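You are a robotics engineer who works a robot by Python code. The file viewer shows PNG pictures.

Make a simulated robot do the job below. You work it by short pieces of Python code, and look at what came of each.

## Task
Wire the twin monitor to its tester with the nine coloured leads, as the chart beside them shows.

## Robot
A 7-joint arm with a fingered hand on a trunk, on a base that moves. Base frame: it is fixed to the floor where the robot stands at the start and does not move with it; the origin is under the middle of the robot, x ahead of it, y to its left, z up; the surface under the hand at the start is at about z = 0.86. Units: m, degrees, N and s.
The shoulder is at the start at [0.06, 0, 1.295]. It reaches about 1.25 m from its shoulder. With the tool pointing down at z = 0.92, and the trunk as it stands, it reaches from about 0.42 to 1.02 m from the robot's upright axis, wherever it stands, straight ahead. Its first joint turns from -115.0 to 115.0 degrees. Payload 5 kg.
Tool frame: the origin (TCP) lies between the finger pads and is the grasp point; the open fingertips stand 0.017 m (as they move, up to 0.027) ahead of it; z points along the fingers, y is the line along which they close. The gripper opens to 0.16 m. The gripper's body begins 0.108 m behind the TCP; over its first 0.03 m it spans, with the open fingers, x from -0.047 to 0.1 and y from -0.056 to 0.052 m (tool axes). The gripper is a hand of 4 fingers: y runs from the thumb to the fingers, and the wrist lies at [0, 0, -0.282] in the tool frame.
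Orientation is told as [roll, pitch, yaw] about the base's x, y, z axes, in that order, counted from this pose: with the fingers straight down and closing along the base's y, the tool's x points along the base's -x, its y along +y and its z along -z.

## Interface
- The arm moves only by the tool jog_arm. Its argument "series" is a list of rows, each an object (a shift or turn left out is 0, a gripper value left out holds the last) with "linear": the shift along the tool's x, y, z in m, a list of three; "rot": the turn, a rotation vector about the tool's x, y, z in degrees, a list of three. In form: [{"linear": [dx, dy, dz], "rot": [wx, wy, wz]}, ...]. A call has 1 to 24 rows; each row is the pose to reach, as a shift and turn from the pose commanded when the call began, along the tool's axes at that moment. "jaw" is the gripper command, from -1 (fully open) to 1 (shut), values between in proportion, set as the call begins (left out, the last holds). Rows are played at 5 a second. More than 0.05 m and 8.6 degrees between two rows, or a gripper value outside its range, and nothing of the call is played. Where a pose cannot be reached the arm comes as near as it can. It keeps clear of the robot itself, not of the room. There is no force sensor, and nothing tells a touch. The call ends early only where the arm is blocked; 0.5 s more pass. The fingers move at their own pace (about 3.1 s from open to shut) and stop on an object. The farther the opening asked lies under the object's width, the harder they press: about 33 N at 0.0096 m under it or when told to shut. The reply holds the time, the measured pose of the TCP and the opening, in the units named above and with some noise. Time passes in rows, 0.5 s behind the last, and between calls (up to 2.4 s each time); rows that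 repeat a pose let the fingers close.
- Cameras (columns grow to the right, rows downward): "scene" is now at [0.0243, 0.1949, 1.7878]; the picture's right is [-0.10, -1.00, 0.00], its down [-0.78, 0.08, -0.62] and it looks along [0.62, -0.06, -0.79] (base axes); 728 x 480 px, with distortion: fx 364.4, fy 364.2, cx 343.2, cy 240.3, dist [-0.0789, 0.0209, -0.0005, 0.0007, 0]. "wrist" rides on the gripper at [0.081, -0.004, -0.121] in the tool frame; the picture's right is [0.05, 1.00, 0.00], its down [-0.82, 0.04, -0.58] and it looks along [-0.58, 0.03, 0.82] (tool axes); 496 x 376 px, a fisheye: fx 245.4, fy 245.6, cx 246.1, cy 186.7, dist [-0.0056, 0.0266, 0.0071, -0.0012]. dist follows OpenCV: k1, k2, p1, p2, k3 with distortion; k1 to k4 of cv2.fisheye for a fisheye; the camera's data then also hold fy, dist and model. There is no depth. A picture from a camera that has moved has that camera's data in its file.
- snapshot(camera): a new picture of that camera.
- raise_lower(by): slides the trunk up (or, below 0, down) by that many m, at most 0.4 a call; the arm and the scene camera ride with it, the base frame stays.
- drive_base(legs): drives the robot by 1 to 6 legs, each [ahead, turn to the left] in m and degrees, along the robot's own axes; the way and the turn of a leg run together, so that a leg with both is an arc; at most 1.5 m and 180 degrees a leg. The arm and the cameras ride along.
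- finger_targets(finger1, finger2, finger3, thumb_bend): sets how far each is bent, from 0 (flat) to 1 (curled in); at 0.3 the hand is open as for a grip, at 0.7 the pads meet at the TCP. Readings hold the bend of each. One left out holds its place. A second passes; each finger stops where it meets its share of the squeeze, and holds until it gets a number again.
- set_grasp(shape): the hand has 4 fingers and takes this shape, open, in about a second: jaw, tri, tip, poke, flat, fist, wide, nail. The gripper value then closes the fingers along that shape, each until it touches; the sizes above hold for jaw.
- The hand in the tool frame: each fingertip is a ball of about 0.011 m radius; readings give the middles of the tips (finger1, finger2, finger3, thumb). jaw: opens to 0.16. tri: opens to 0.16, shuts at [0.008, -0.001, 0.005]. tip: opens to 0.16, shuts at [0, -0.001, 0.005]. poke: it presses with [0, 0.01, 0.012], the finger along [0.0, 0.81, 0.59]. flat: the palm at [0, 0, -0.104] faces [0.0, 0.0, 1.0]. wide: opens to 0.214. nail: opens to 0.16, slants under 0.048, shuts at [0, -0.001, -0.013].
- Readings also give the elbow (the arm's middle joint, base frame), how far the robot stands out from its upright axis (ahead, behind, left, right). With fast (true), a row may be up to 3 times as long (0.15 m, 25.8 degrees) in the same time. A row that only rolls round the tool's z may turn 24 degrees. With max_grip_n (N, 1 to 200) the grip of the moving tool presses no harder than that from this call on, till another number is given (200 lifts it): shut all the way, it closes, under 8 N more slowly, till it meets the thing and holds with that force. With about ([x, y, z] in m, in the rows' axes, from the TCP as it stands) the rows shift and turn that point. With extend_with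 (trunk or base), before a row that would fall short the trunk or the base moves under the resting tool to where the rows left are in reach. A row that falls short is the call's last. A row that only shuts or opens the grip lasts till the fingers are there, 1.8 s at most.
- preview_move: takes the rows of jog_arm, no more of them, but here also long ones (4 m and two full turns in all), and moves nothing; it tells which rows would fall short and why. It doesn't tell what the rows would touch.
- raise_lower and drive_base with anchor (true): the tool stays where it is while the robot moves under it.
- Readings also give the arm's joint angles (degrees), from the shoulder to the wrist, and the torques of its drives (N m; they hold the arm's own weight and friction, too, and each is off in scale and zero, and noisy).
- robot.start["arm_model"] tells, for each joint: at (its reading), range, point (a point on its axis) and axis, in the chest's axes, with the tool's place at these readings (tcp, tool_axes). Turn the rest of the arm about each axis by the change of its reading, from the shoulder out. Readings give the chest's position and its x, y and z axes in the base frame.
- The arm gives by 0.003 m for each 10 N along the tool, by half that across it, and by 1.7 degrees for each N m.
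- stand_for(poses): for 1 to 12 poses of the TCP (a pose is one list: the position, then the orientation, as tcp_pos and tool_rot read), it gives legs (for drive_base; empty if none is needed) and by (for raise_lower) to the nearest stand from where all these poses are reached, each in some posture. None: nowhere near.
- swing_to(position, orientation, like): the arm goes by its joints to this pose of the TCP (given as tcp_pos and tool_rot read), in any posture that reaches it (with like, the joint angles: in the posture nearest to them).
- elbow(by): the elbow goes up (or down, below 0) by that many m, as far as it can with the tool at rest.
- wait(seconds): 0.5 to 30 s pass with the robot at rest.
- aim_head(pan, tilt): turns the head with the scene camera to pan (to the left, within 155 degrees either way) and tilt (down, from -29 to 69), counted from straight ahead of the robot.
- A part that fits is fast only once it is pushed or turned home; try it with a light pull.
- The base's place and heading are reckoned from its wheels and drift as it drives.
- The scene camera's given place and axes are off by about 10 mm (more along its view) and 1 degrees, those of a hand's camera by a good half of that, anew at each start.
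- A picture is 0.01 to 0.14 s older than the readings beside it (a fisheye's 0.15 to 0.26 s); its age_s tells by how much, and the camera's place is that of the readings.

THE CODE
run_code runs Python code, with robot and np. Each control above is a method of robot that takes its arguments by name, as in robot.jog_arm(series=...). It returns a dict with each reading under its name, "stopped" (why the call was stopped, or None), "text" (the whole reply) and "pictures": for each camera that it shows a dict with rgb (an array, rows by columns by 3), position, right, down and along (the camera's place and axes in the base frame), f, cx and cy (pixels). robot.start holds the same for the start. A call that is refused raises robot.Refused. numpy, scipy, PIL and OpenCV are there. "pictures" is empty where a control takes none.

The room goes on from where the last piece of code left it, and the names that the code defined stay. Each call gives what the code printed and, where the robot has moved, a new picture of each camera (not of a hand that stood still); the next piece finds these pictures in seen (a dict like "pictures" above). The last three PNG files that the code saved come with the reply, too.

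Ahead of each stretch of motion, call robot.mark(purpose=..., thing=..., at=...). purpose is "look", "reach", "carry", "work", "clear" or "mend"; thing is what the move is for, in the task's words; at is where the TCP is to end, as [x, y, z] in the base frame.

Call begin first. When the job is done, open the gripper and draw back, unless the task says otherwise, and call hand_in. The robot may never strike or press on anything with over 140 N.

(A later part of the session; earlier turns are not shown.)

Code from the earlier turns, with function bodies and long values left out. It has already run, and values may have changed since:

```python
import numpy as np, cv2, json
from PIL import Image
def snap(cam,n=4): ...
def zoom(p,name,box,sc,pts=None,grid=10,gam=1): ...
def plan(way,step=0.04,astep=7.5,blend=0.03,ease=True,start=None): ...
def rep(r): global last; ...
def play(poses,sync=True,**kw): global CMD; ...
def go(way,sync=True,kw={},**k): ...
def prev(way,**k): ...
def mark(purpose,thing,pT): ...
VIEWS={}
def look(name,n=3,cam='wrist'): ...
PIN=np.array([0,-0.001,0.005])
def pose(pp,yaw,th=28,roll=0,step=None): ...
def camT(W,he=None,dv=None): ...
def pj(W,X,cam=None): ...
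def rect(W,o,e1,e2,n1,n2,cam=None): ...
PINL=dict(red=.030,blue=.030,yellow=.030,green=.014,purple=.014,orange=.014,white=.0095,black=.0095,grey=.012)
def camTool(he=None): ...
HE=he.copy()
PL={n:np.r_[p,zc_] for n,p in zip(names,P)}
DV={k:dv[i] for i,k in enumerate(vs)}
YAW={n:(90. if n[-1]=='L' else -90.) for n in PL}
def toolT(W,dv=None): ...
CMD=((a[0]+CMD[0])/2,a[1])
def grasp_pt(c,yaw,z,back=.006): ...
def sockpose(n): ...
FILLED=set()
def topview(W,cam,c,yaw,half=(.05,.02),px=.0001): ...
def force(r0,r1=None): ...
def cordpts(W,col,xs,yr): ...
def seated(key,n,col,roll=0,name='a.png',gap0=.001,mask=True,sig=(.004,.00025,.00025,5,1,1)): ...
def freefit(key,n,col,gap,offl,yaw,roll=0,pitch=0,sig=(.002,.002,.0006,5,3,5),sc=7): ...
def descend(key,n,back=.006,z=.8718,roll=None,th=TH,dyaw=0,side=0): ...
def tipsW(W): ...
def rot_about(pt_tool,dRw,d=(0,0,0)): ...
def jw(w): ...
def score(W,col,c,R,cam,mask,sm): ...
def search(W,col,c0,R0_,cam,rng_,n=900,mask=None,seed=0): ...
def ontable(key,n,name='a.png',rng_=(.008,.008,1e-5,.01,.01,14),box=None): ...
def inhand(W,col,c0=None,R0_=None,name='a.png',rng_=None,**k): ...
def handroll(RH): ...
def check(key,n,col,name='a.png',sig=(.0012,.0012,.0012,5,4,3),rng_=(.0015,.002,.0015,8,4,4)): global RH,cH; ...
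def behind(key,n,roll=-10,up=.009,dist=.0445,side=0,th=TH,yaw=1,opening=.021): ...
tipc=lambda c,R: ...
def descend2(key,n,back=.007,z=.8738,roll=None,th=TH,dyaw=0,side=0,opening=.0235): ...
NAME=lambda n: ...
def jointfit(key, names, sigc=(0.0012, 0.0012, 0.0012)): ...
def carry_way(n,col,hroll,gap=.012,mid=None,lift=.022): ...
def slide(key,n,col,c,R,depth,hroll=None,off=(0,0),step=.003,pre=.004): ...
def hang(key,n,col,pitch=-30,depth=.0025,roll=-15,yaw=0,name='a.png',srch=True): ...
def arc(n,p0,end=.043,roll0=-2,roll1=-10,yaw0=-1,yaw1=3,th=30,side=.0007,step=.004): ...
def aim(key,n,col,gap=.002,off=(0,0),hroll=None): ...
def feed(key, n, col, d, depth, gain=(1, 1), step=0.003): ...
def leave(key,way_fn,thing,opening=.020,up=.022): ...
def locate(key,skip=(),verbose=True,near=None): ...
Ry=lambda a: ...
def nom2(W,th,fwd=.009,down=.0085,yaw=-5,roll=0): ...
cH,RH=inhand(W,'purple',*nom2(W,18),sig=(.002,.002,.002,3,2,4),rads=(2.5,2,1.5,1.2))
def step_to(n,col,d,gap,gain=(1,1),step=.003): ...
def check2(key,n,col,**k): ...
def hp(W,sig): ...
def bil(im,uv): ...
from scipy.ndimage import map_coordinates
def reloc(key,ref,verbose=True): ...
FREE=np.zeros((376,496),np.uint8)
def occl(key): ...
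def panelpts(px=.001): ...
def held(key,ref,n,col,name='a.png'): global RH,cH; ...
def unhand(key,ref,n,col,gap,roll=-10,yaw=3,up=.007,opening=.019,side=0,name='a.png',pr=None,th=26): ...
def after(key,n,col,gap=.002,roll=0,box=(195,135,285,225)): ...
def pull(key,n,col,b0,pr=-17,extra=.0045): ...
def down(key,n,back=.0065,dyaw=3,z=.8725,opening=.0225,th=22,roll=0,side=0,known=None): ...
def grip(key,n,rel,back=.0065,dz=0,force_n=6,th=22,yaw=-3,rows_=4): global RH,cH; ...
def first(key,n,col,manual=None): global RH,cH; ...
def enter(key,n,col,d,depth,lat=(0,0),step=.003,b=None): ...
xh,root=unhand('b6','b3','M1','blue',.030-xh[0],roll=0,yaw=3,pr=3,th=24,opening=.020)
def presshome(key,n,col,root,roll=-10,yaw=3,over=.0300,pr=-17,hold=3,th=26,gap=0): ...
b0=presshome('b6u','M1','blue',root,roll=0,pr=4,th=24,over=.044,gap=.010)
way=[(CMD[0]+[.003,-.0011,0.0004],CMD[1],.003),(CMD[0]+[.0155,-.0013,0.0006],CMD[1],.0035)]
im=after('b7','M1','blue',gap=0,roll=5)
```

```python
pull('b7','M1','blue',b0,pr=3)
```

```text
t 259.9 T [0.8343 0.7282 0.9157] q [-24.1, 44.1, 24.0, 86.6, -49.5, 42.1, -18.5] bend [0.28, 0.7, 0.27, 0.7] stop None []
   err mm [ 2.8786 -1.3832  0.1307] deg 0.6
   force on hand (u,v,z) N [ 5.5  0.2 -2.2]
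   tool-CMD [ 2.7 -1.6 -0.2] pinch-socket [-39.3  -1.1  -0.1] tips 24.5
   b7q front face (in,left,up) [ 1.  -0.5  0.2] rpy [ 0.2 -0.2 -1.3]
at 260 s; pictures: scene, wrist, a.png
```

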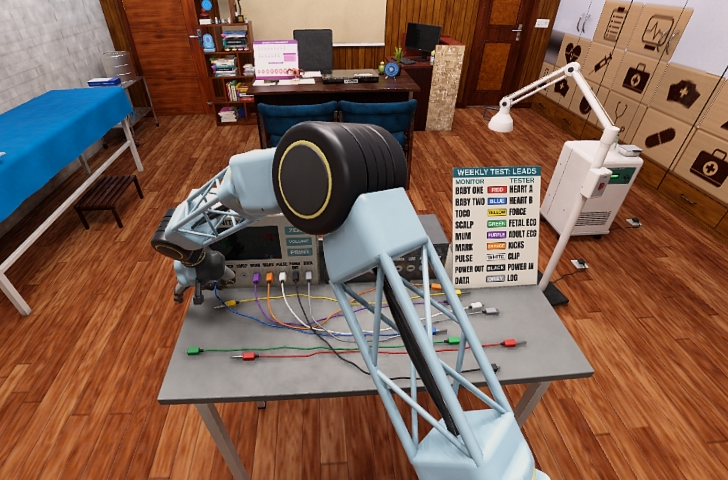

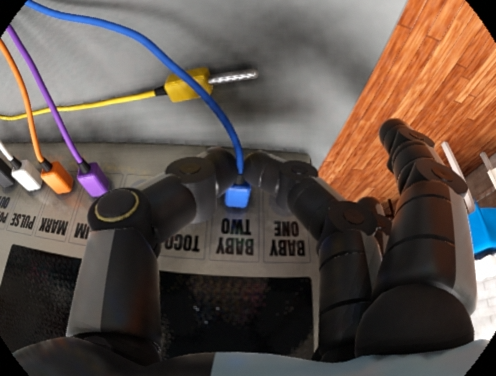

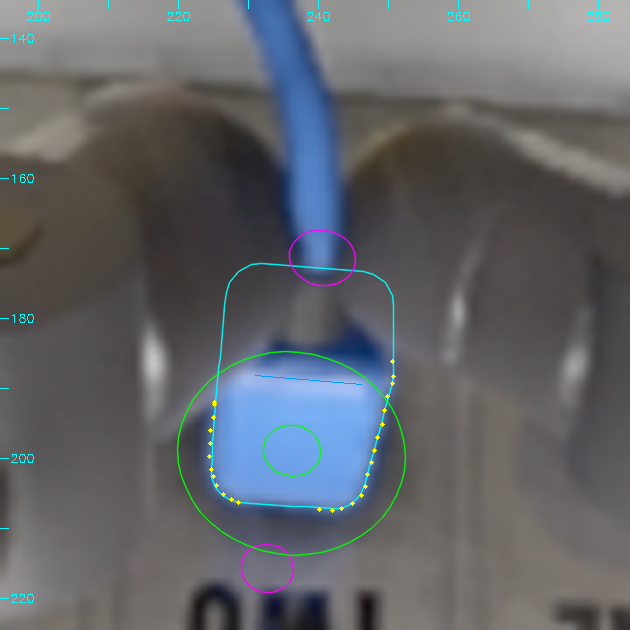

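```python
FILLED.add('M1')
g=grasp_pt(PL['greenL'],YAW['greenL'],.8738+.014,.009)
leave('b7q',[pose([.775,.735,.945],25,23,0,step=.03),pose(g+[.008,-.002,.022],85,20,0),pose(g,YAW['greenL']+6,20,0,step=.015)],'green lead, monitor plug')
W=look('g1'); locate('g1'); ontable('g1','yellowL',name=None); ontable('g1','redL',name=None,rng_=(.005,.005,1e-5,.01,.01,6)); ontable('g1','greenL');print(last['fingertips'])
```

```text
17 rows
t 263.8 T [0.6606 0.7435 0.8916] q [4.8, 54.4, 63.5, 102.4, -49.2, 42.3, -108.6] bend [0.01, 0.65, 0.02, 0.65] stop None []
   err mm [ 0.1774 -0.5147 -0.8985] deg 0.36
locate [] dv [0. 0. 0. 0. 0. 0.] res px None
fit yellow n 35 res 0.24 d mm [-0.9  1.9  2. ] deg [-0.8 -0.3  3.2] tip sd [0.2 1.2 0.7]
   yellowL [0.8121 0.694  0.8668] 105.7 pinch [0.6621 0.7469 0.887 ] tool-CMD [ 0.9  1.1 -0.8] 0.48
numpy/_core/fromnumeric.py:3860: RuntimeWarning: Mean of empty slice.
  return _methods._mean(a, axis=axis, dtype=dtype,
numpy/_core/_methods.py:144: RuntimeWarning: invalid value encountered in scalar divide
  ret = ret.dtype.type(ret / rcount)
fit red n 0 res nan d mm [0. 0. 0.] deg [0. 0. 0.] tip sd [3.  4.9 1. ]
   redL [0.6406 0.6193 0.8649] 89.2 pinch [0.6621 0.7469 0.887 ] tool-CMD [ 0.9  1.1 -0.8] 0.48
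fit green n 57 res 0.09 d mm [0.7 0.2 0.6] deg [-1.  -0.5  3.2] tip sd [0.5 0.2 0.4]
   greenL [0.6617 0.76   0.8655] 91.4 pinch [0.6621 0.7469 0.887 ] tool-CMD [ 0.9  1.1 -0.8] 0.48
[[0.0308, 0.1251, -0.0149], [0.0003, 0.0213, 0.0073], [-0.0309, 0.123, -0.0135], [-0.0001, -0.0225, 0.0047]]
at 264 s; pictures: scene, wrist, a.png
```

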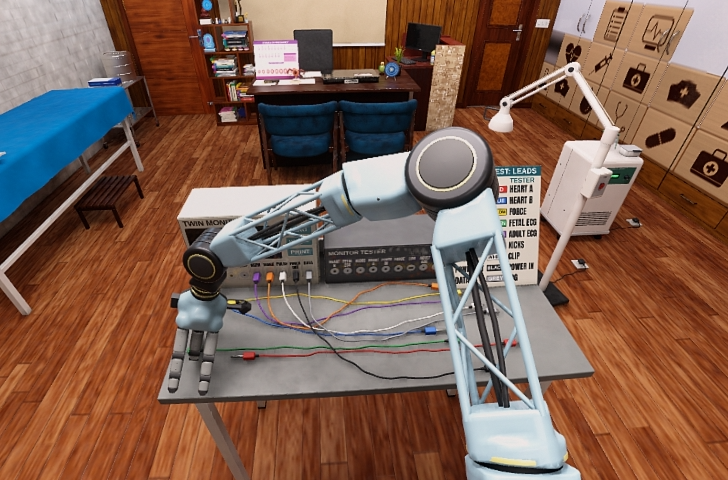

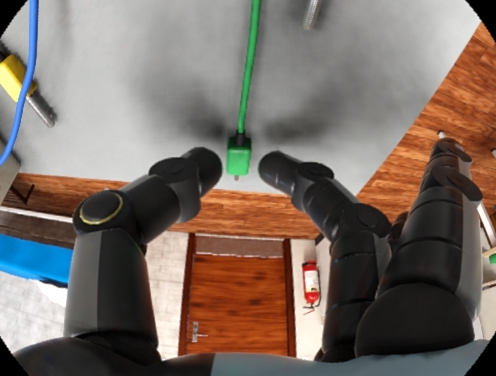

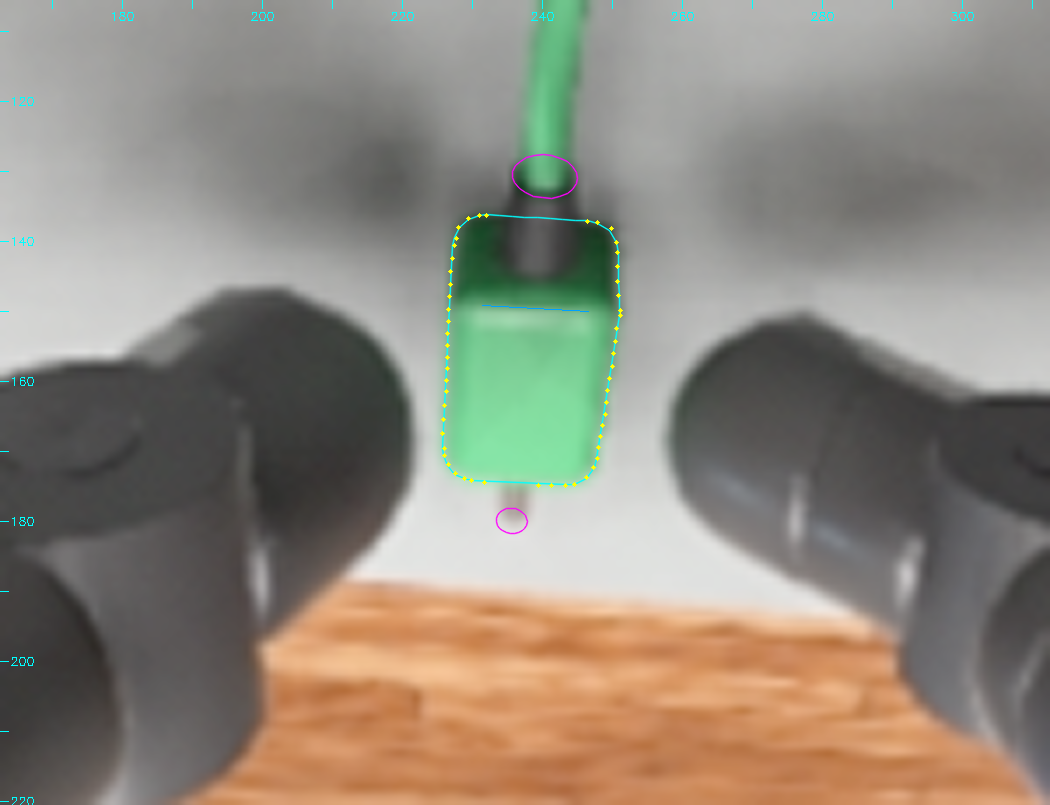

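```python
rel=down('g1','greenL',back=.009,dyaw=6,th=20)
```

```text
t 265.2 T [0.6604 0.7489 0.8798] q [4.5, 56.4, 63.6, 101.5, -49.6, 42.6, -111.5] bend [0.01, 0.64, 0.02, 0.64] stop None []
   err mm [-0.697  -0.3098  2.6015] deg 0.3
   force on hand (u,v,z) N [0.4 2.8 1.3]
fit green n 59 res 0.12 d mm [0.2 0.  0.3] deg [ 0.1 -1.   0.1] tip sd [0.5 0.1 0.4]
   greenL [0.6613 0.7586 0.8652] 91.6 pinch [0.6618 0.7503 0.875 ] tool-CMD [-0.1 -0.7  2.5] 0.31
   plug from pinch (fwd,left,up) [ 8.3  0.3 -9.8] bend [0.01, 0.64, 0.02, 0.64]
at 265 s; pictures: scene, wrist, a.png
```

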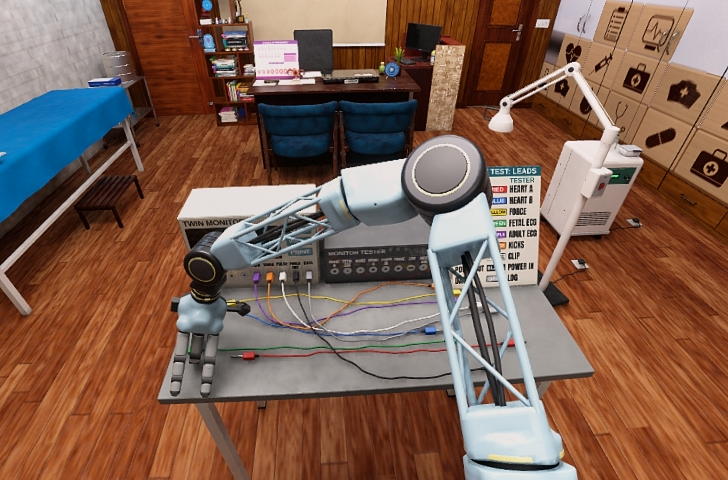

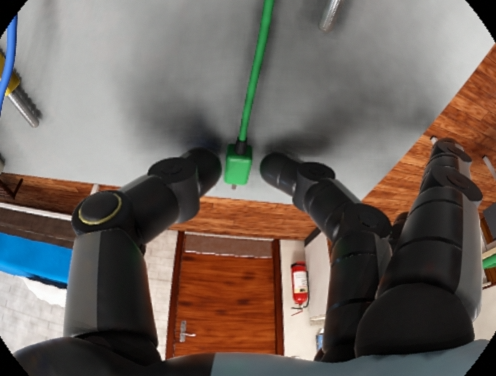

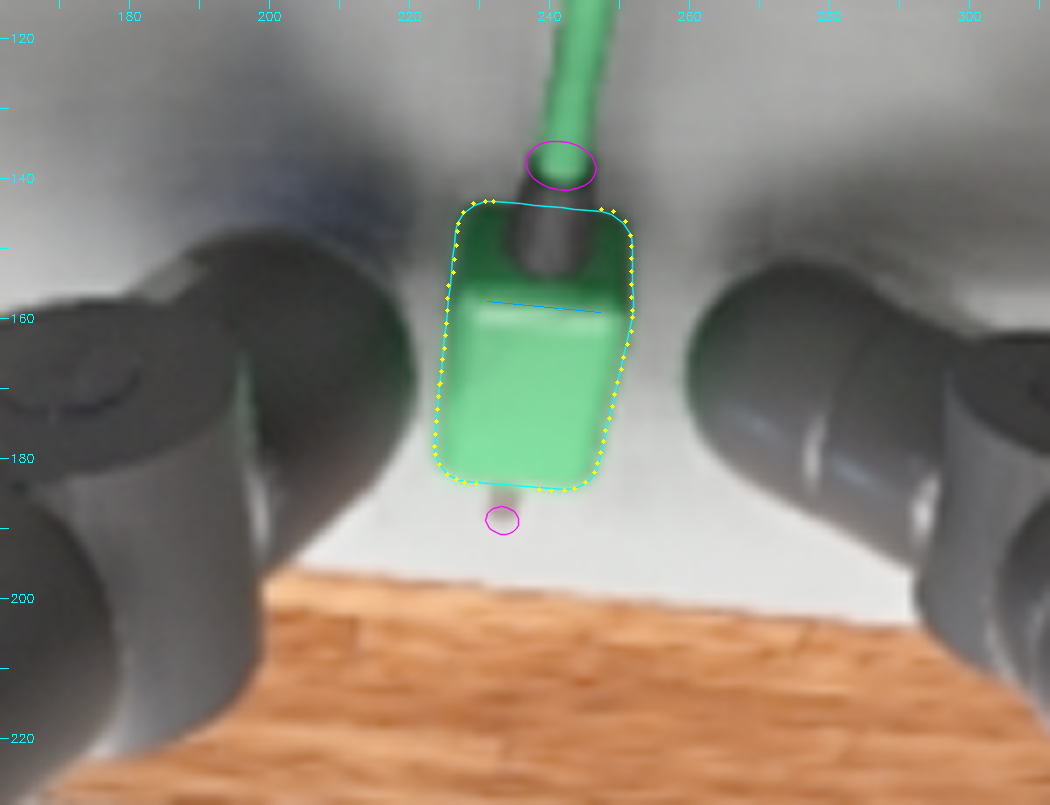

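```python
grip('g2','greenL',rel,back=.0085,dz=-.001,th=20,yaw=-5,rows_=3)
```

```text
t 266.3 T [0.6606 0.7484 0.8797] q [4.4, 56.2, 63.4, 101.7, -49.8, 42.4, -111.3] bend [0.07, 0.68, 0.09, 0.66] stop None []
   err mm [-0.2891 -0.5694  3.5015] deg 0.46
   force on hand (u,v,z) N [ 1.8 -1.5  3.6]
fit green n 32 res 0.11 d mm [-0.9  0.8 -0.6] deg [ 2.  -0.7  1.1] tip sd [0.9 0.3 0.5]
  centre from pinch (plug axes) mm [ 7.3  1.3 -9.5] rpy in hand [  2.7 -10.7  -4. ] tip dist 34.9
at 266 s; pictures: scene, wrist, a.png
```

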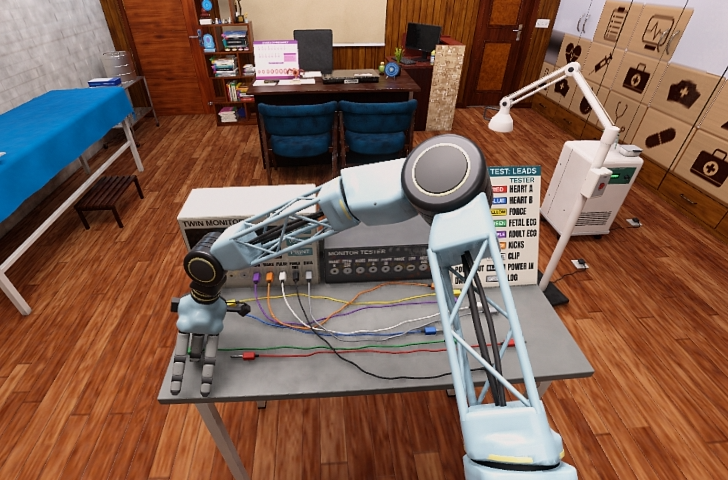

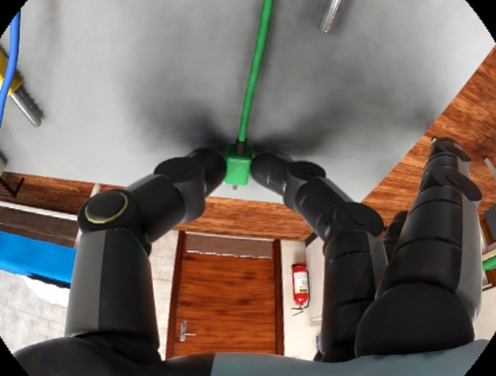

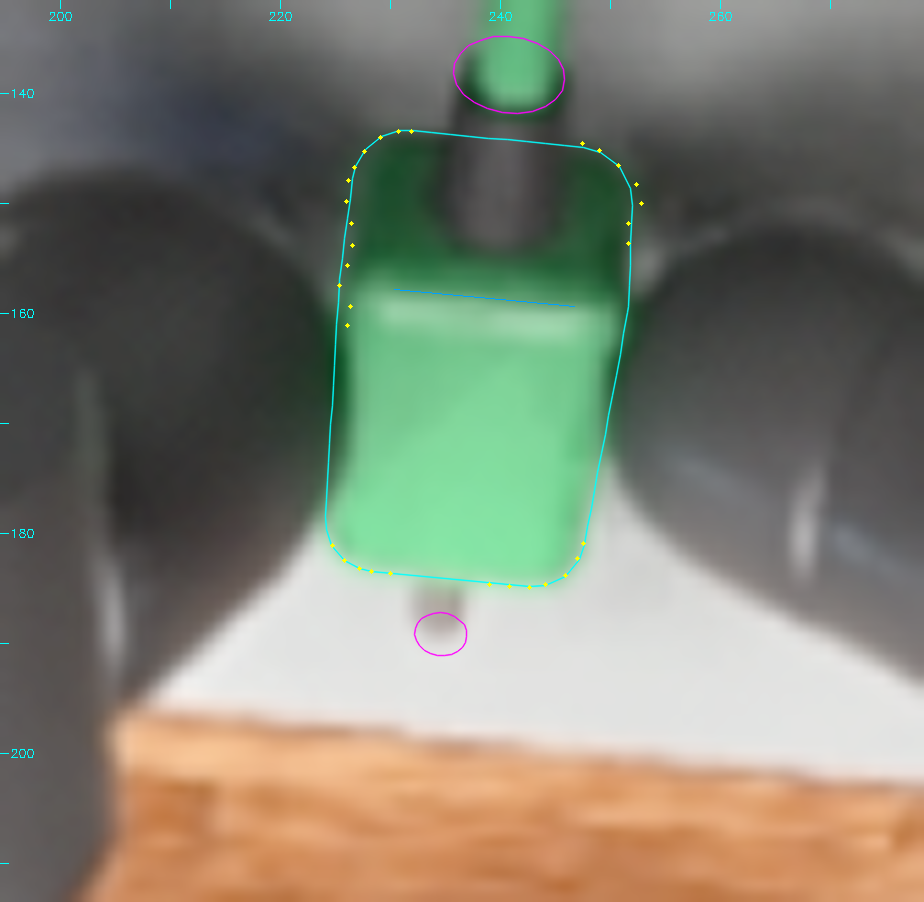

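```python
S=snap('scene',4); VIEWS['S1']=S
def chroma(W,col):
    im=W['rgb'].astype(np.float32); r,g,b=im[...,0],im[...,1],im[...,2]; t=im.sum(2)+30
    return {'blue':(b-np.maximum(r,g*.9))/t,'green':(g-np.maximum(r,b))/t,'yellow':(np.minimum(r,g)-b)/t,'red':(r-np.maximum(g,b))/t}[col]
def cordvote(col,keys,U,V,Z):
    G=np.stack(np.meshgrid(U,V,Z,indexing='ij'),-1).reshape(-1,3); sc=np.zeros(len(G)); cnt=np.zeros(len(G)); mn=np.ones(len(G))
    for k in keys:
        W=VIEWS[k]; cam=camT(W,HE,DV.get(k)); q=pj(W,G,cam); ok=(q[:,0]>2)&(q[:,0]<493)&(q[:,1]>2)&(q[:,1]<373)
        ii=np.clip(q.round().astype(int),0,[495,375]); ok&=FREE[ii[:,1],ii[:,0]]+((ii[:,1]<150))>0
        v=map_coordinates(cv2.GaussianBlur(chroma(W,col),(0,0),1.5),[q[:,1],q[:,0]],order=1,mode='nearest'); mn=np.where(ok,np.minimum(mn,v),mn); cnt+=ok
    mn[cnt<2]=0; return G,mn.reshape(len(U),len(V),len(Z))
U=np.arange(.72,.84,.005); V=np.arange(.58,.75,.001); Z=np.arange(.858,.915,.001)
G,sc=cordvote('blue',['b7q','g1','g1d','g2'],U,V,Z)
G2,_=None,None
for i,u in enumerate(U):
    j,k=np.unravel_index(sc[i].argmax(),sc[i].shape); print(round(u,3),round(V[j],3),round(Z[k],3),round(sc[i].max(),2))
def topview(S,name,u0=.54,u1=.89,v0=-.1,v1=.82,px=.0007,z=.861,sh=(.011,.007)):
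    n1=int((v1-v0)/px); n2=int((u1-u0)/px); im=rect(S,[u1-sh[0],v1-sh[1],z],[0,-px,0],[-px,0,0],n1,n2,camT(S,np.zeros(6))).copy()
    for v in np.arange(np.ceil(v0*20)/20,v1,.05): x=int((v1-v)/px); cv2.line(im,(x,0),(x,8),(0,255,255),1); cv2.putText(im,'%.2f'%v,(x-14,20),0,.4,(0,255,255),1)
    for u in np.arange(np.ceil(u0*20)/20,u1,.05): y=int((u1-u)/px); cv2.line(im,(0,y),(8,y),(0,255,255),1); cv2.putText(im,'%.2f'%u,(10,y+4),0,.4,(0,255,255),1)
    Image.fromarray(im).save(name)
topview(S,'a.png')
```

```text
0.72 0.58 0.858 0.0
0.725 0.58 0.858 0.0
0.73 0.65 0.915 0.17
0.735 0.645 0.908 0.22
0.74 0.646 0.903 0.22
0.745 0.648 0.897 0.24
0.75 0.65 0.892 0.23
0.755 0.667 0.896 0.2
0.76 0.669 0.891 0.15
0.765 0.674 0.889 0.13
0.77 0.676 0.885 0.16
0.775 0.68 0.884 0.22
0.78 0.675 0.873 0.21
0.785 0.673 0.866 0.21
0.79 0.701 0.892 0.21
0.795 0.704 0.889 0.21
0.8 0.71 0.891 0.21
0.805 0.72 0.904 0.21
0.81 0.723 0.909 0.2
0.815 0.725 0.905 0.18
0.82 0.727 0.902 0.07
0.825 0.714 0.869 0.02
0.83 0.716 0.867 0.0
0.835 0.58 0.858 0.0
at 266 s; pictures: a.png
```

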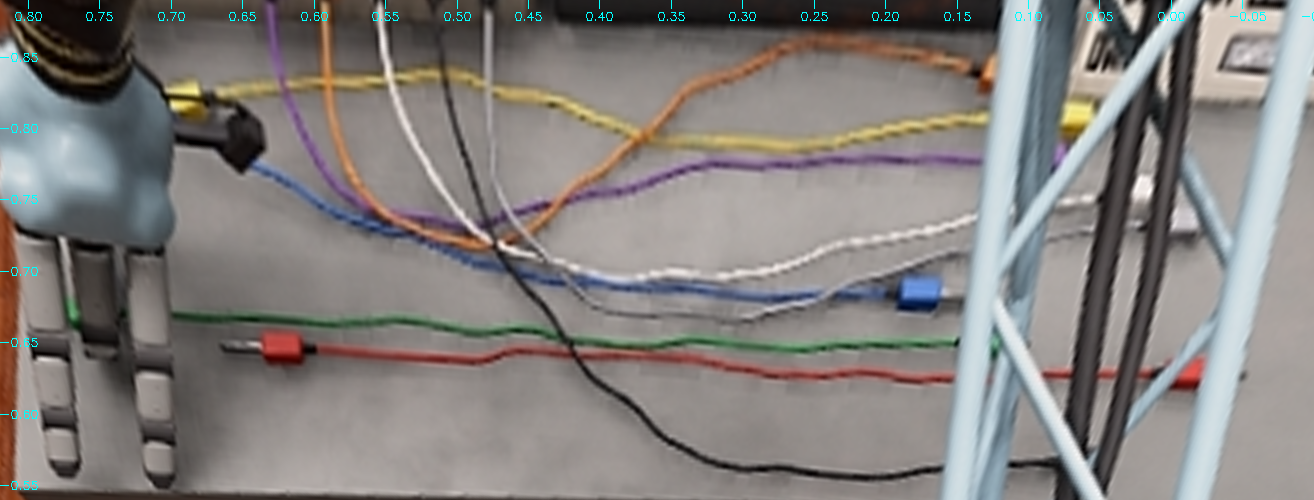

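```python
way=carry_way('M3','green',-13,gap=.006,lift=.03,mid=[(np.array([.72,.70,.932]),50),(np.array([.775,.664,.930]),15)])
prev(way); mark('carry','green lead, monitor plug',way[-1][0])
go(way,sync=False)
d,e=first('g3','M3','green')
```

```text
21 rows
every row is in reach
fingertips at the last pose, as now bent (base frame): [[1.048, 0.355, 0.899], [1.04, 0.249, 0.915], [1.101, 0.334, 0.916], [1.026, 0.218, 0.925]]
t 271.0 T [0.8312 0.6578 0.9244] q [-22.4, 43.9, 23.8, 85.0, -46.8, 54.7, -27.7] bend [0.17, 0.67, 0.11, 0.67] stop None []
   err mm [-0.3311 -2.3914 -0.0526] deg 0.17
locate ['M3'] dv [ 0.  -0.2  0.1 -0.4 -0.2 -0.5] res px 0.01
fit green n 35 res 0.08 d mm [ 0.4 -0.7  0.1] deg [-0.5 -2.7 -2.3] tip sd [0.7 0.3 0.4]
  centre from pinch (plug axes) mm [ 7.   1.8 -8.2] rpy in hand [  0.2 -12.3  -4. ] tip dist 35.3
tip - socket (in,left,up) mm [-5.6 -1.3 -0.5] roll,pitch,yaw [-12.6  -1.5   0.4] body gap 19.6
   tool-CMD [ 0.5 -2.  -1.4]
at 271 s; pictures: scene, wrist, a.png
```

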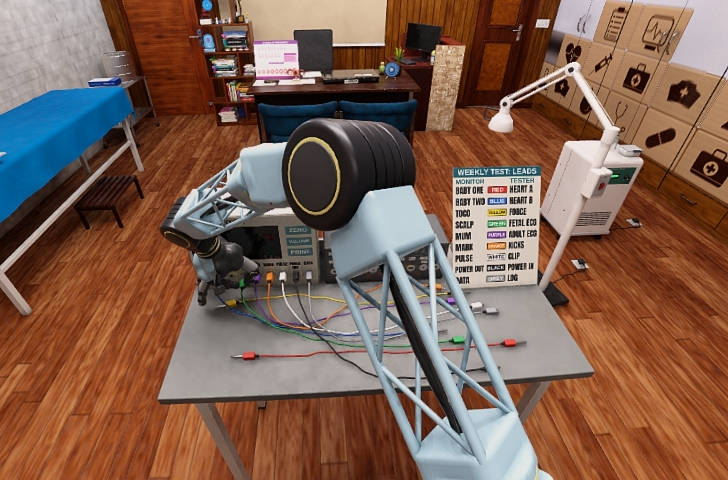

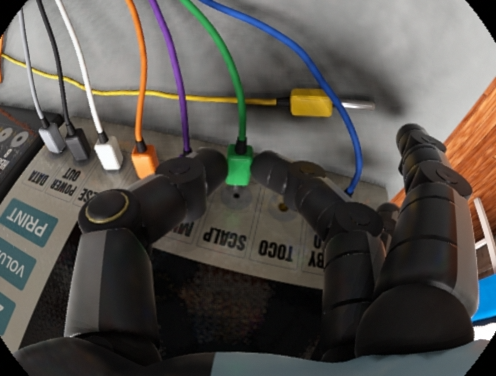

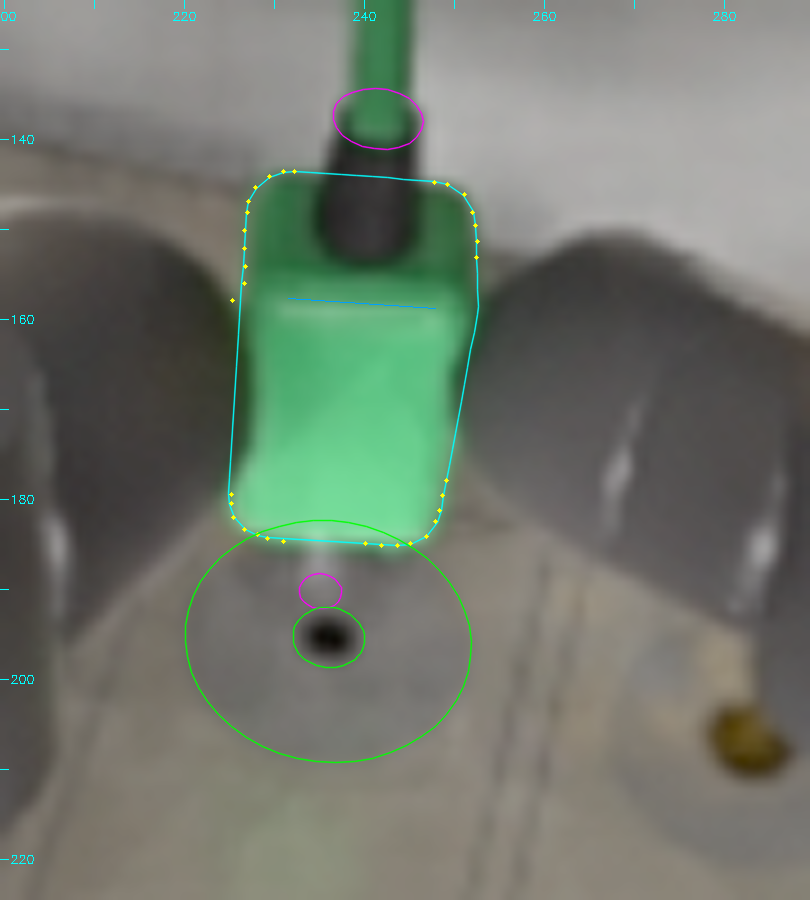

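```python
def deeper(dd):
    global cH
    ray=cH-camTool()[0]; cH=cH+dd*ray/np.linalg.norm(ray)
deeper(.0008)
rl=aim('g3','M3','green',gap=.0015)
d,e=held('g4','g3','M3','green')
W=VIEWS['g4']; zoom(W,'b.png',(215,172,260,212),16,gam=.7);
```

```text
t 271.9 T [0.8362 0.6607 0.9256] q [-21.8, 45.0, 24.7, 82.6, -44.9, 56.8, -29.9] bend [0.15, 0.67, 0.1, 0.67] stop None []
   err mm [0.3365 0.8609 0.5231] deg 0.37
   force on hand (u,v,z) N [ 1.2 -0.5 -0.7]
reloc g4 on g3 n 2500 corr 0.98 dv [ 0.  -0.7 -1.2 -0.2  0.1  0.6]
fit green n 36 res 0.09 d mm [ 0.  0. -0.] deg [-0.2 -0.8 -0.1] tip sd [0.5 0.3 0.4]
  centre from pinch (plug axes) mm [ 7.4  1.9 -8.9] rpy in hand [  0.1 -13.1  -4.1] tip dist 35.3
tip - socket (in,left,up) mm [-1.6 -0.1 -0.7] roll,pitch,yaw [-12.6  -0.5   0. ] body gap 15.6
   tool-CMD [ 0.  -0.1 -0.8]
at 272 s; pictures: scene, wrist, a.png, b.png
```

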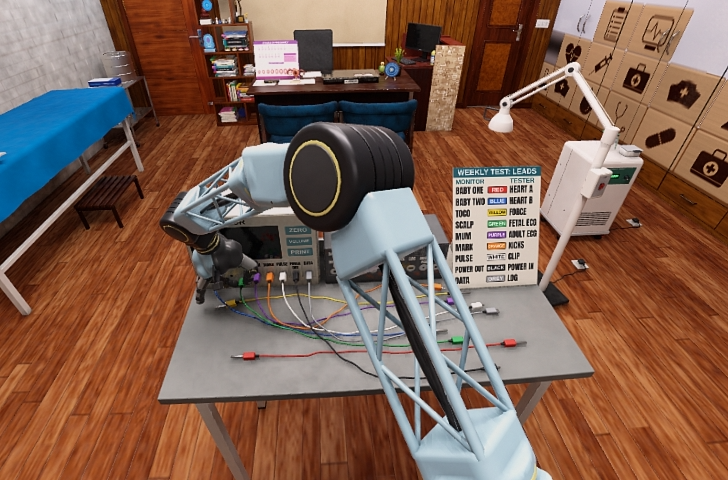

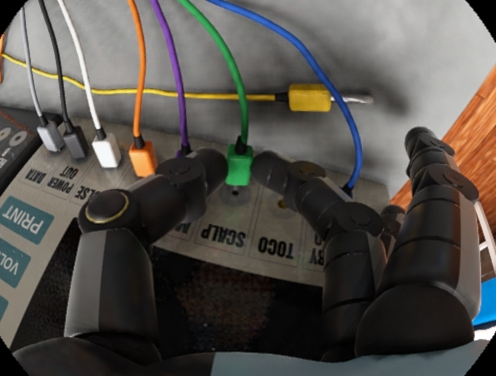

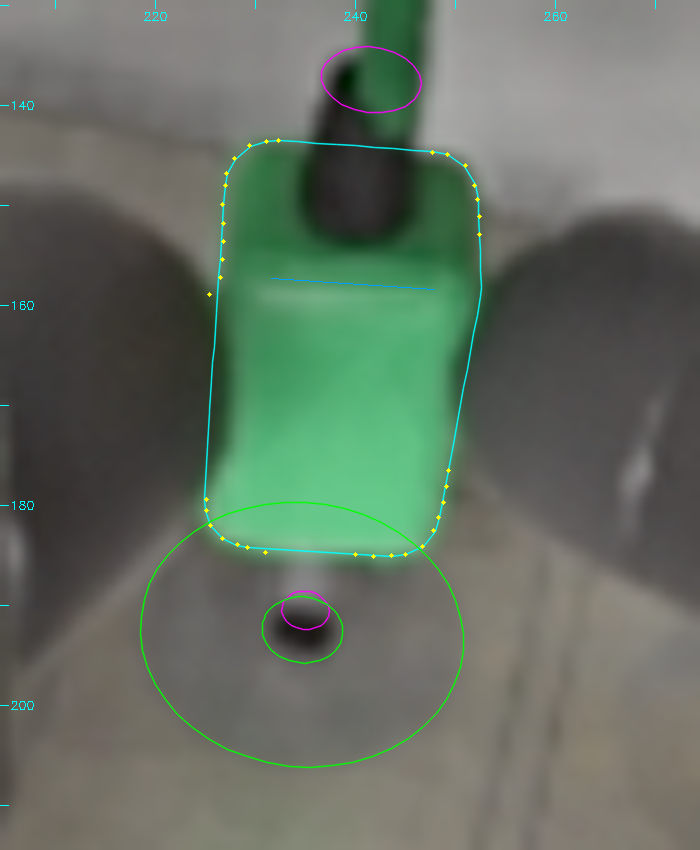

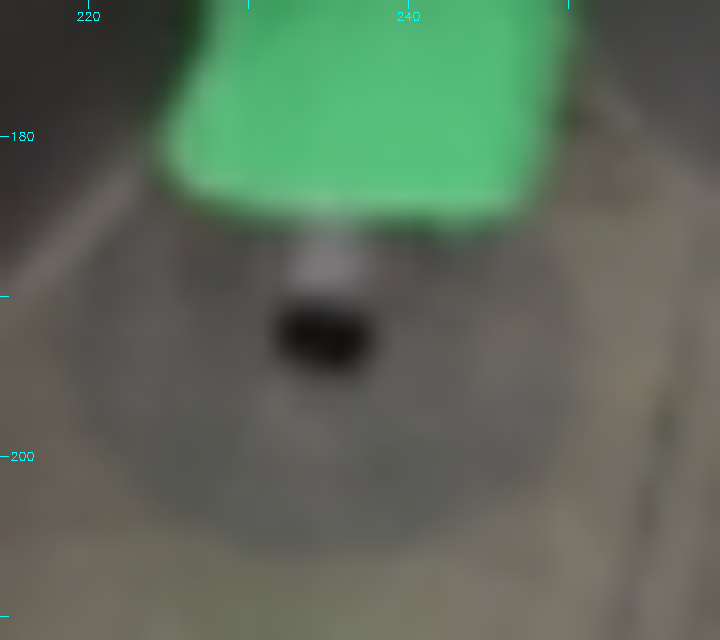

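```python
b0,d,e=enter('g5','M3','green',d,.0035,lat=(0,.0011),step=.002)
```

```text
t 273.1 T [0.8402 0.6598 0.9275] q [-21.7, 45.2, 24.7, 82.0, -44.8, 57.0, -30.3] bend [0.15, 0.67, 0.1, 0.67] stop None []
   err mm [-0.7619  0.0374  1.3231] deg 0.37
   force on hand (u,v,z) N [ 0.4  0.  -0.4]
reloc g5 on g3 n 2500 corr 0.98 dv [-1.5 -0.5  0.1  1.3 -2.5 -0.3]
fit green n 34 res 0.09 d mm [ 0.  0. -0.] deg [-1.3 -0.3 -0.4] tip sd [0.5 0.3 0.4]
  centre from pinch (plug axes) mm [ 7.4  2.2 -8.9] rpy in hand [ -1.1 -13.4  -4.5] tip dist 35.3
tip - socket (in,left,up) mm [ 2.4 -0.3  1.2] roll,pitch,yaw [-13.9  -0.9  -0.3] body gap 11.6
   tool-CMD [-1.2 -0.2 -0.2]
at 273 s; pictures: scene, wrist, a.png
```

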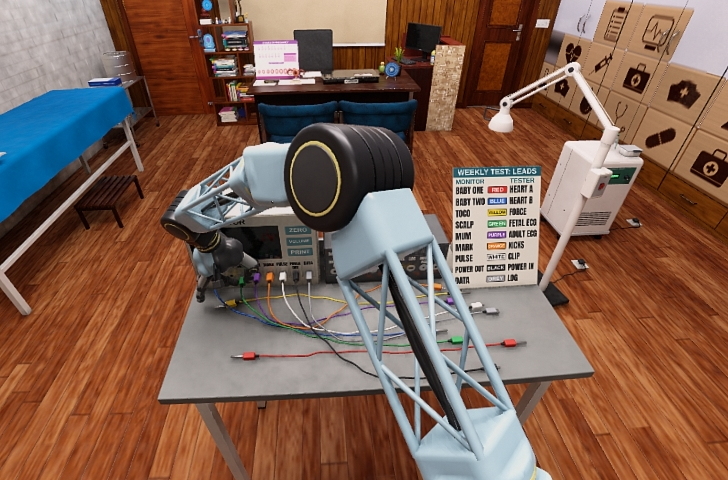

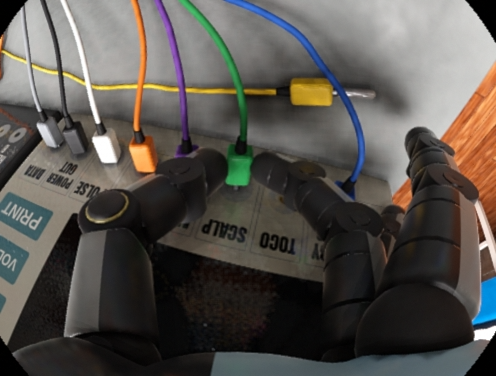

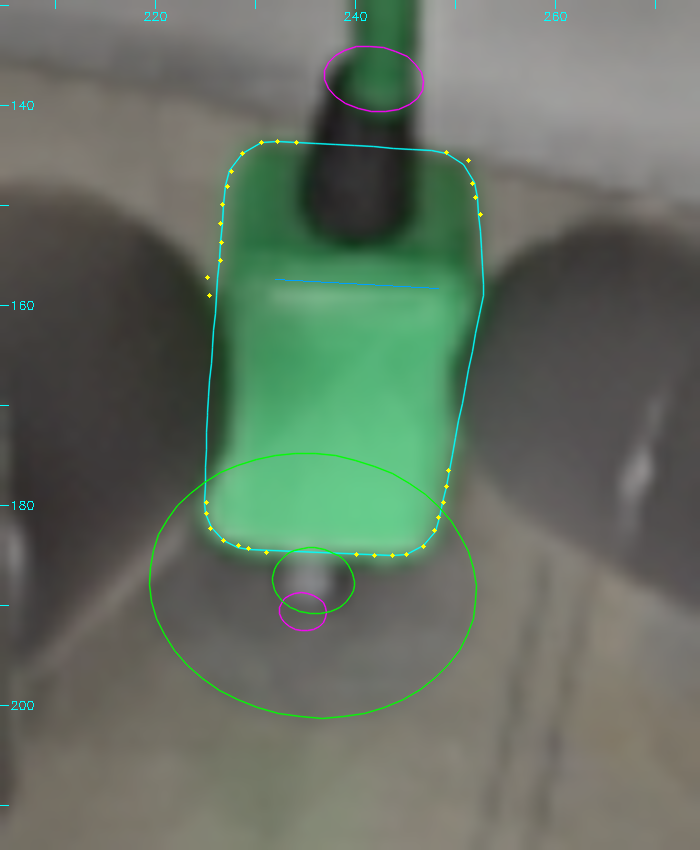

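```python
b0,d,e=enter('g6','M3','green',d,.009,lat=(0.0001,-.0007),step=.0025,b=b0)
xh,root=hang('g6','M3','green',pitch=-2,depth=d[0],roll=e[0],name='b.png',srch=False)
if xh[0]>.0065: xh,root=unhand('g6','g3','M3','green',PINL['green']-xh[0],pr=e[0],roll=-8)
```

```text
t 274.4 T [0.8451 0.6601 0.9267] q [-21.5, 45.7, 24.7, 81.2, -44.7, 57.1, -31.0] bend [0.17, 0.68, 0.11, 0.67] stop None []
   err mm [-2.4752  0.3656  1.2231] deg 0.44
   force on hand (u,v,z) N [-3.7  0.   0.7]
reloc g6 on g3 n 2500 corr 0.98 dv [ 0.1  0.8  0.2  1.  -1.7 -1.3]
fit green n 34 res 0.13 d mm [-1.4  0.1 -0.6] deg [ 0.7 -1.3  0.1] tip sd [0.5 0.3 0.4]
  centre from pinch (plug axes) mm [  5.8   2.4 -10.3] rpy in hand [ -0.4 -14.7  -4.3] tip dist 34.8
tip - socket (in,left,up) mm [ 6.1 -0.2  1.2] roll,pitch,yaw [-13.2  -2.1   0.3] body gap 7.9
   tool-CMD [-2.6 -0.5  0.5]
  hang: pin in 6.1 mm, roll -12.4 pitch -1.7 yaw 0.5 off [-0.1  0.8] cord root - socket [-44.7  -0.1  -0.5] n 33
at 274 s; pictures: scene, wrist, a.png, b.png
```

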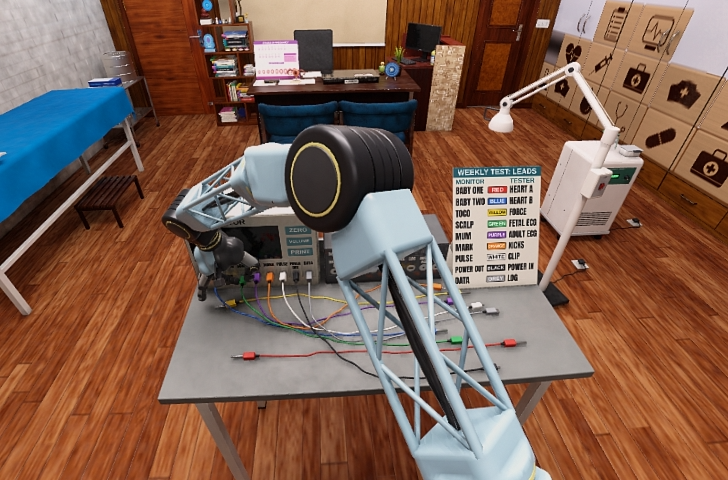

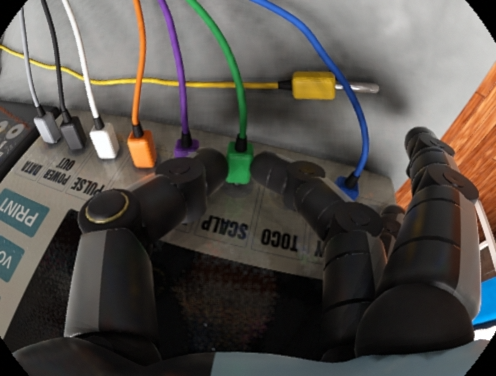

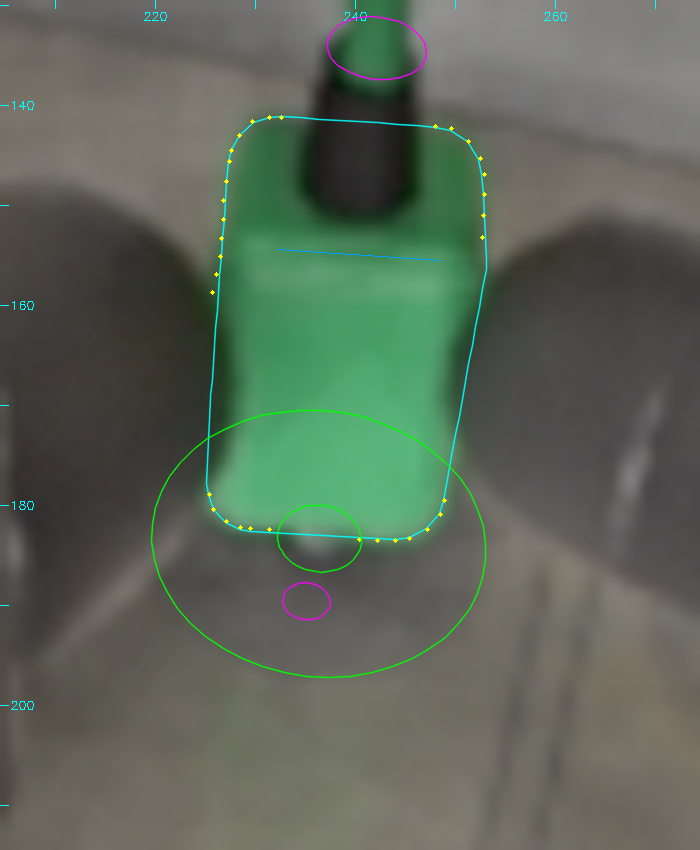

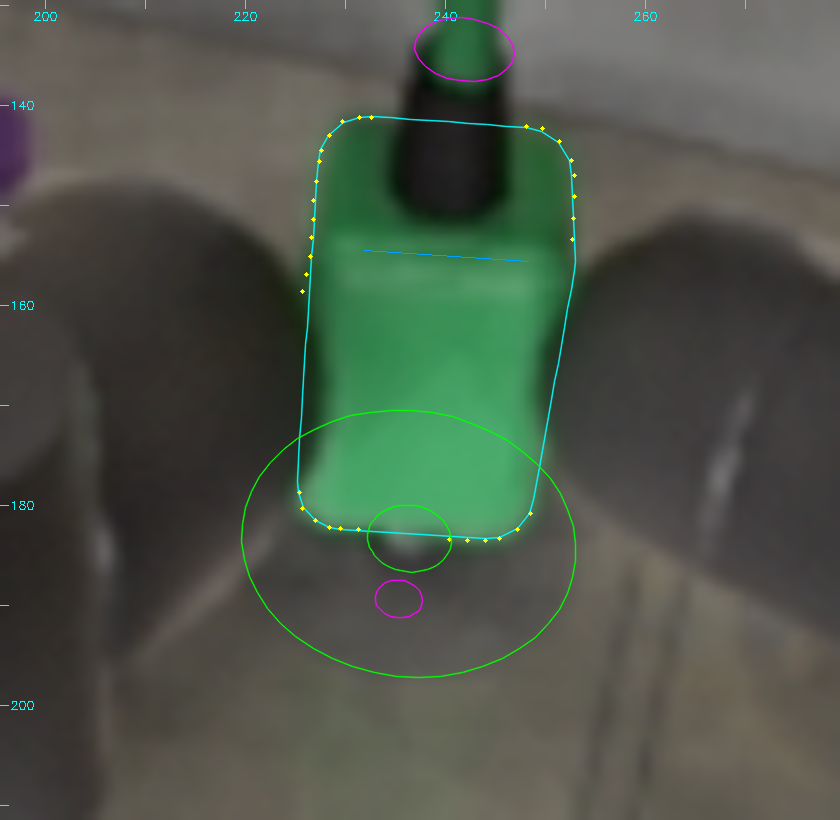

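```python
xh,root=unhand('g6','g3','M3','green',.0072,pr=-12,roll=-8)
```

```text
t 276.3 T [0.8231 0.6576 0.9219] q [-23.7, 39.8, 21.2, 93.6, -54.0, 44.1, -17.5] bend [0.02, 0.65, 0.04, 0.65] stop None []
   err mm [-1.5819 -0.7135 -0.0395] deg 0.26
reloc g6u on g3 n 2500 corr 0.96 dv [-1.3  1.1  0.4  0.3  1.5 -3.2]
pinch-socket [-50.3   1.3   6.7] tool-CMD [-2.5  0.6  0. ]
  hang: pin in 4.7 mm, roll -10.1 pitch -4.3 yaw 2.9 off [-0.1  0.6] cord root - socket [-45.9  -1.9  -2.9] n 47
at 276 s; pictures: scene, wrist, a.png
```

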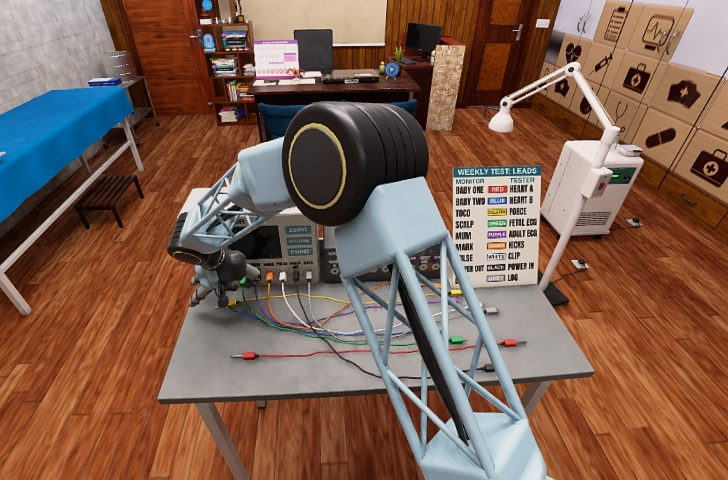

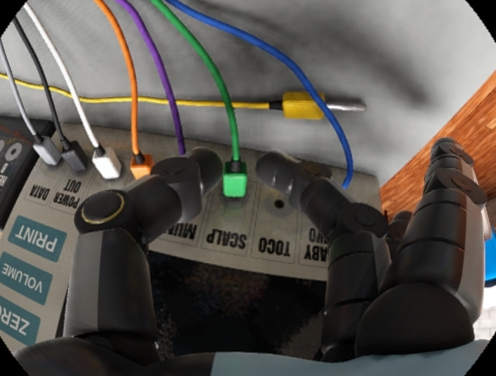

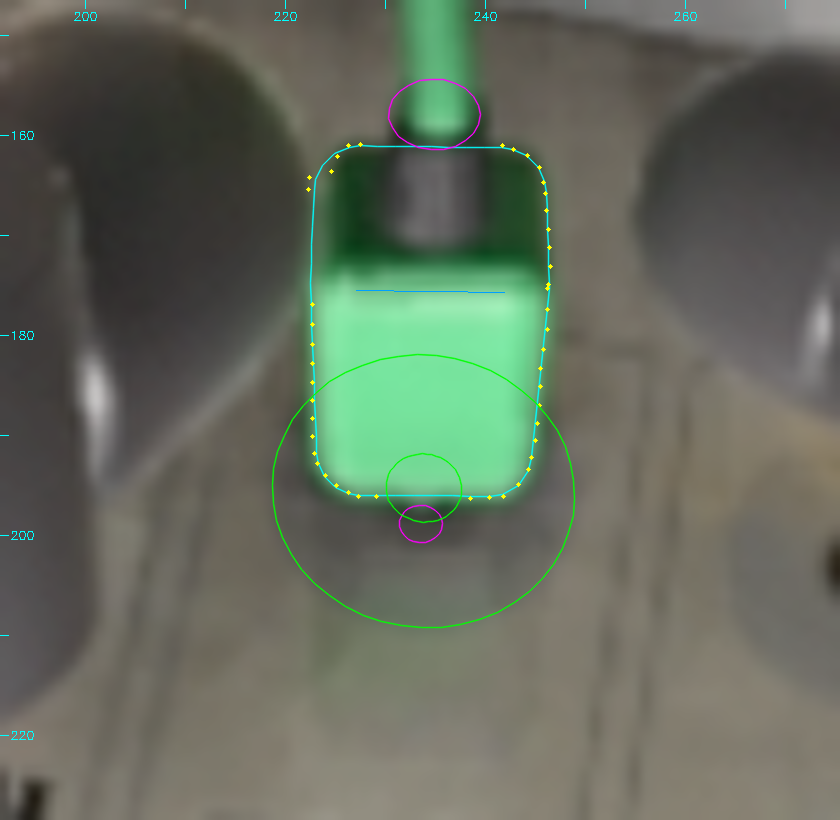

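```python
root=np.array([-.0448,-.0019,-.0036])+sockpose('M3')[0]
b0=presshome('g6u','M3','green',root,roll=-8,pr=-11,over=.031)
```

```text
t 277.8 T [0.8258 0.6558 0.9108] q [-23.8, 40.5, 20.6, 93.8, -54.5, 43.1, -17.0] bend [0.13, 0.7, 0.12, 0.7] stop None []
   err mm [-1.4342  0.0336 -0.3305] deg 0.44
   force on hand (u,v,z) N [-2.7 -0.7  0.8]
t 279.5 T [0.8307 0.6588 0.9171] q [-23.4, 41.2, 21.1, 91.9, -53.3, 44.5, -18.6] bend [0.27, 0.7, 0.27, 0.69] stop None []
   err mm [-10.6556   0.8291   2.6695] deg 0.68
   force on hand (u,v,z) N [-25.2  -6.9   7.7]
   tool-CMD [-12.1   0.4   0.7] pinch-socket [-43.2   0.7  -0.2] tips 22.0
   g6up front face (in,left,up) [ 2.8  0.7 -0. ] rpy [-14.6  -0.1   1.2]
at 279 s; pictures: scene, wrist, a.png
```

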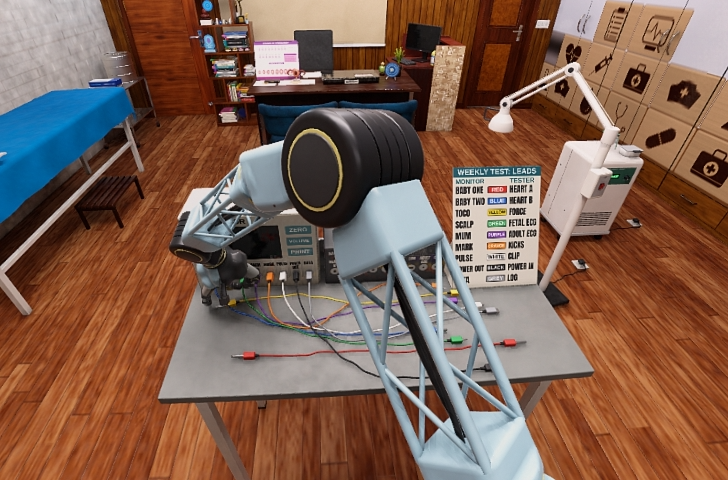

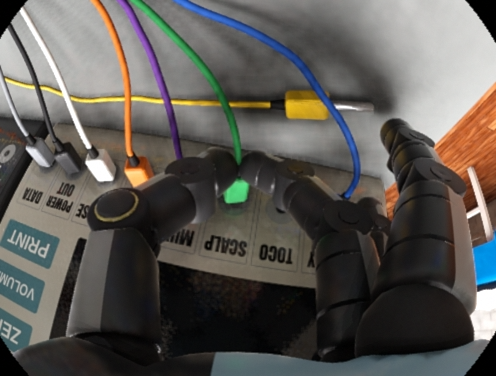

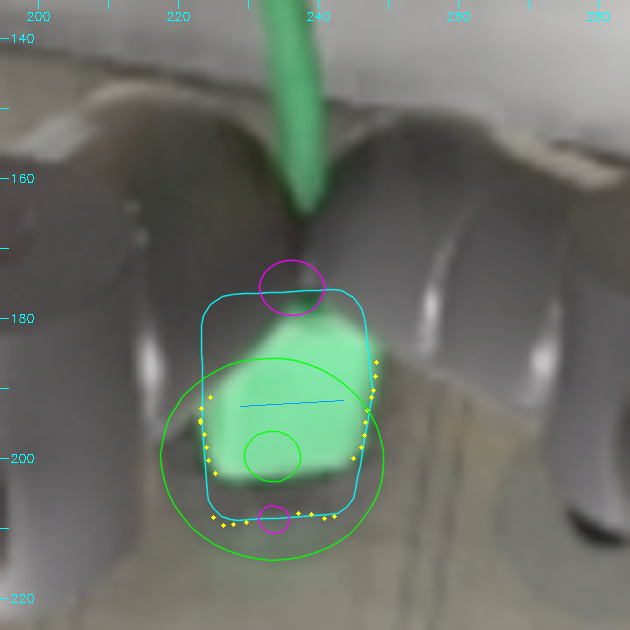

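```python
xh,root=hang('g6up','M3','green',pitch=-7,depth=.007,roll=-13,name='b.png')
mark('mend','green lead, monitor plug',CMD[0]+[-.015,0,0])
go([(CMD[0]+[-.0125,0,0],CMD[1],.006)],sync=False,ease=False); 
go([(CMD[0]+[-.003,0,0],CMD[1],.003)],sync=False,kw=dict(jaw=jw(.013),max_grip_n=30)); force(b0)
W=look('g7'); dv=reloc('g7','g3'); a=toolT(W,dv); s=sockpose('M3')[0]; print('pinch-socket',((a[0]+a[1]@PIN-s)*1000).round(1),'tool-CMD',((a[0]-CMD[0])*1000).round(1))
xh,root=hang('g7','M3','green',pitch=-6,depth=.007,roll=-13)
```

```text
hang: pin in 7.0 mm, roll -18.3 pitch -2.9 yaw 0.6 off [0.2 0. ] cord root - socket [-43.8   0.2  -2.2] n 24
t 280.2 T [0.8281 0.6576 0.9174] q [-23.9, 40.6, 20.7, 92.8, -54.0, 43.9, -17.6] bend [0.27, 0.7, 0.27, 0.69] stop None []
   err mm [-0.7731 -0.4194  2.9695] deg 0.21
t 280.9 T [0.824  0.6575 0.9159] q [-24.0, 40.3, 20.6, 93.5, -54.1, 43.5, -17.3] bend [0.11, 0.68, 0.06, 0.68] stop None []
   err mm [-1.8446 -0.4779  1.4695] deg 0.26
   force on hand (u,v,z) N [-1.4 -0.   3. ]
reloc g7 on g3 n 2500 corr 0.96 dv [ 2.5 -0.9  0.7  0.5 -5.2 -0.1]
pinch-socket [-44.6   0.    1. ] tool-CMD [ 1.9 -0.3  1.8]
  hang: pin in 7.0 mm, roll -17.0 pitch 3.5 yaw 1.4 off [ 0.1 -0.3] cord root - socket [-43.7  -0.4   2.4] n 27
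at 281 s; pictures: scene, wrist, b.png, a.png
```

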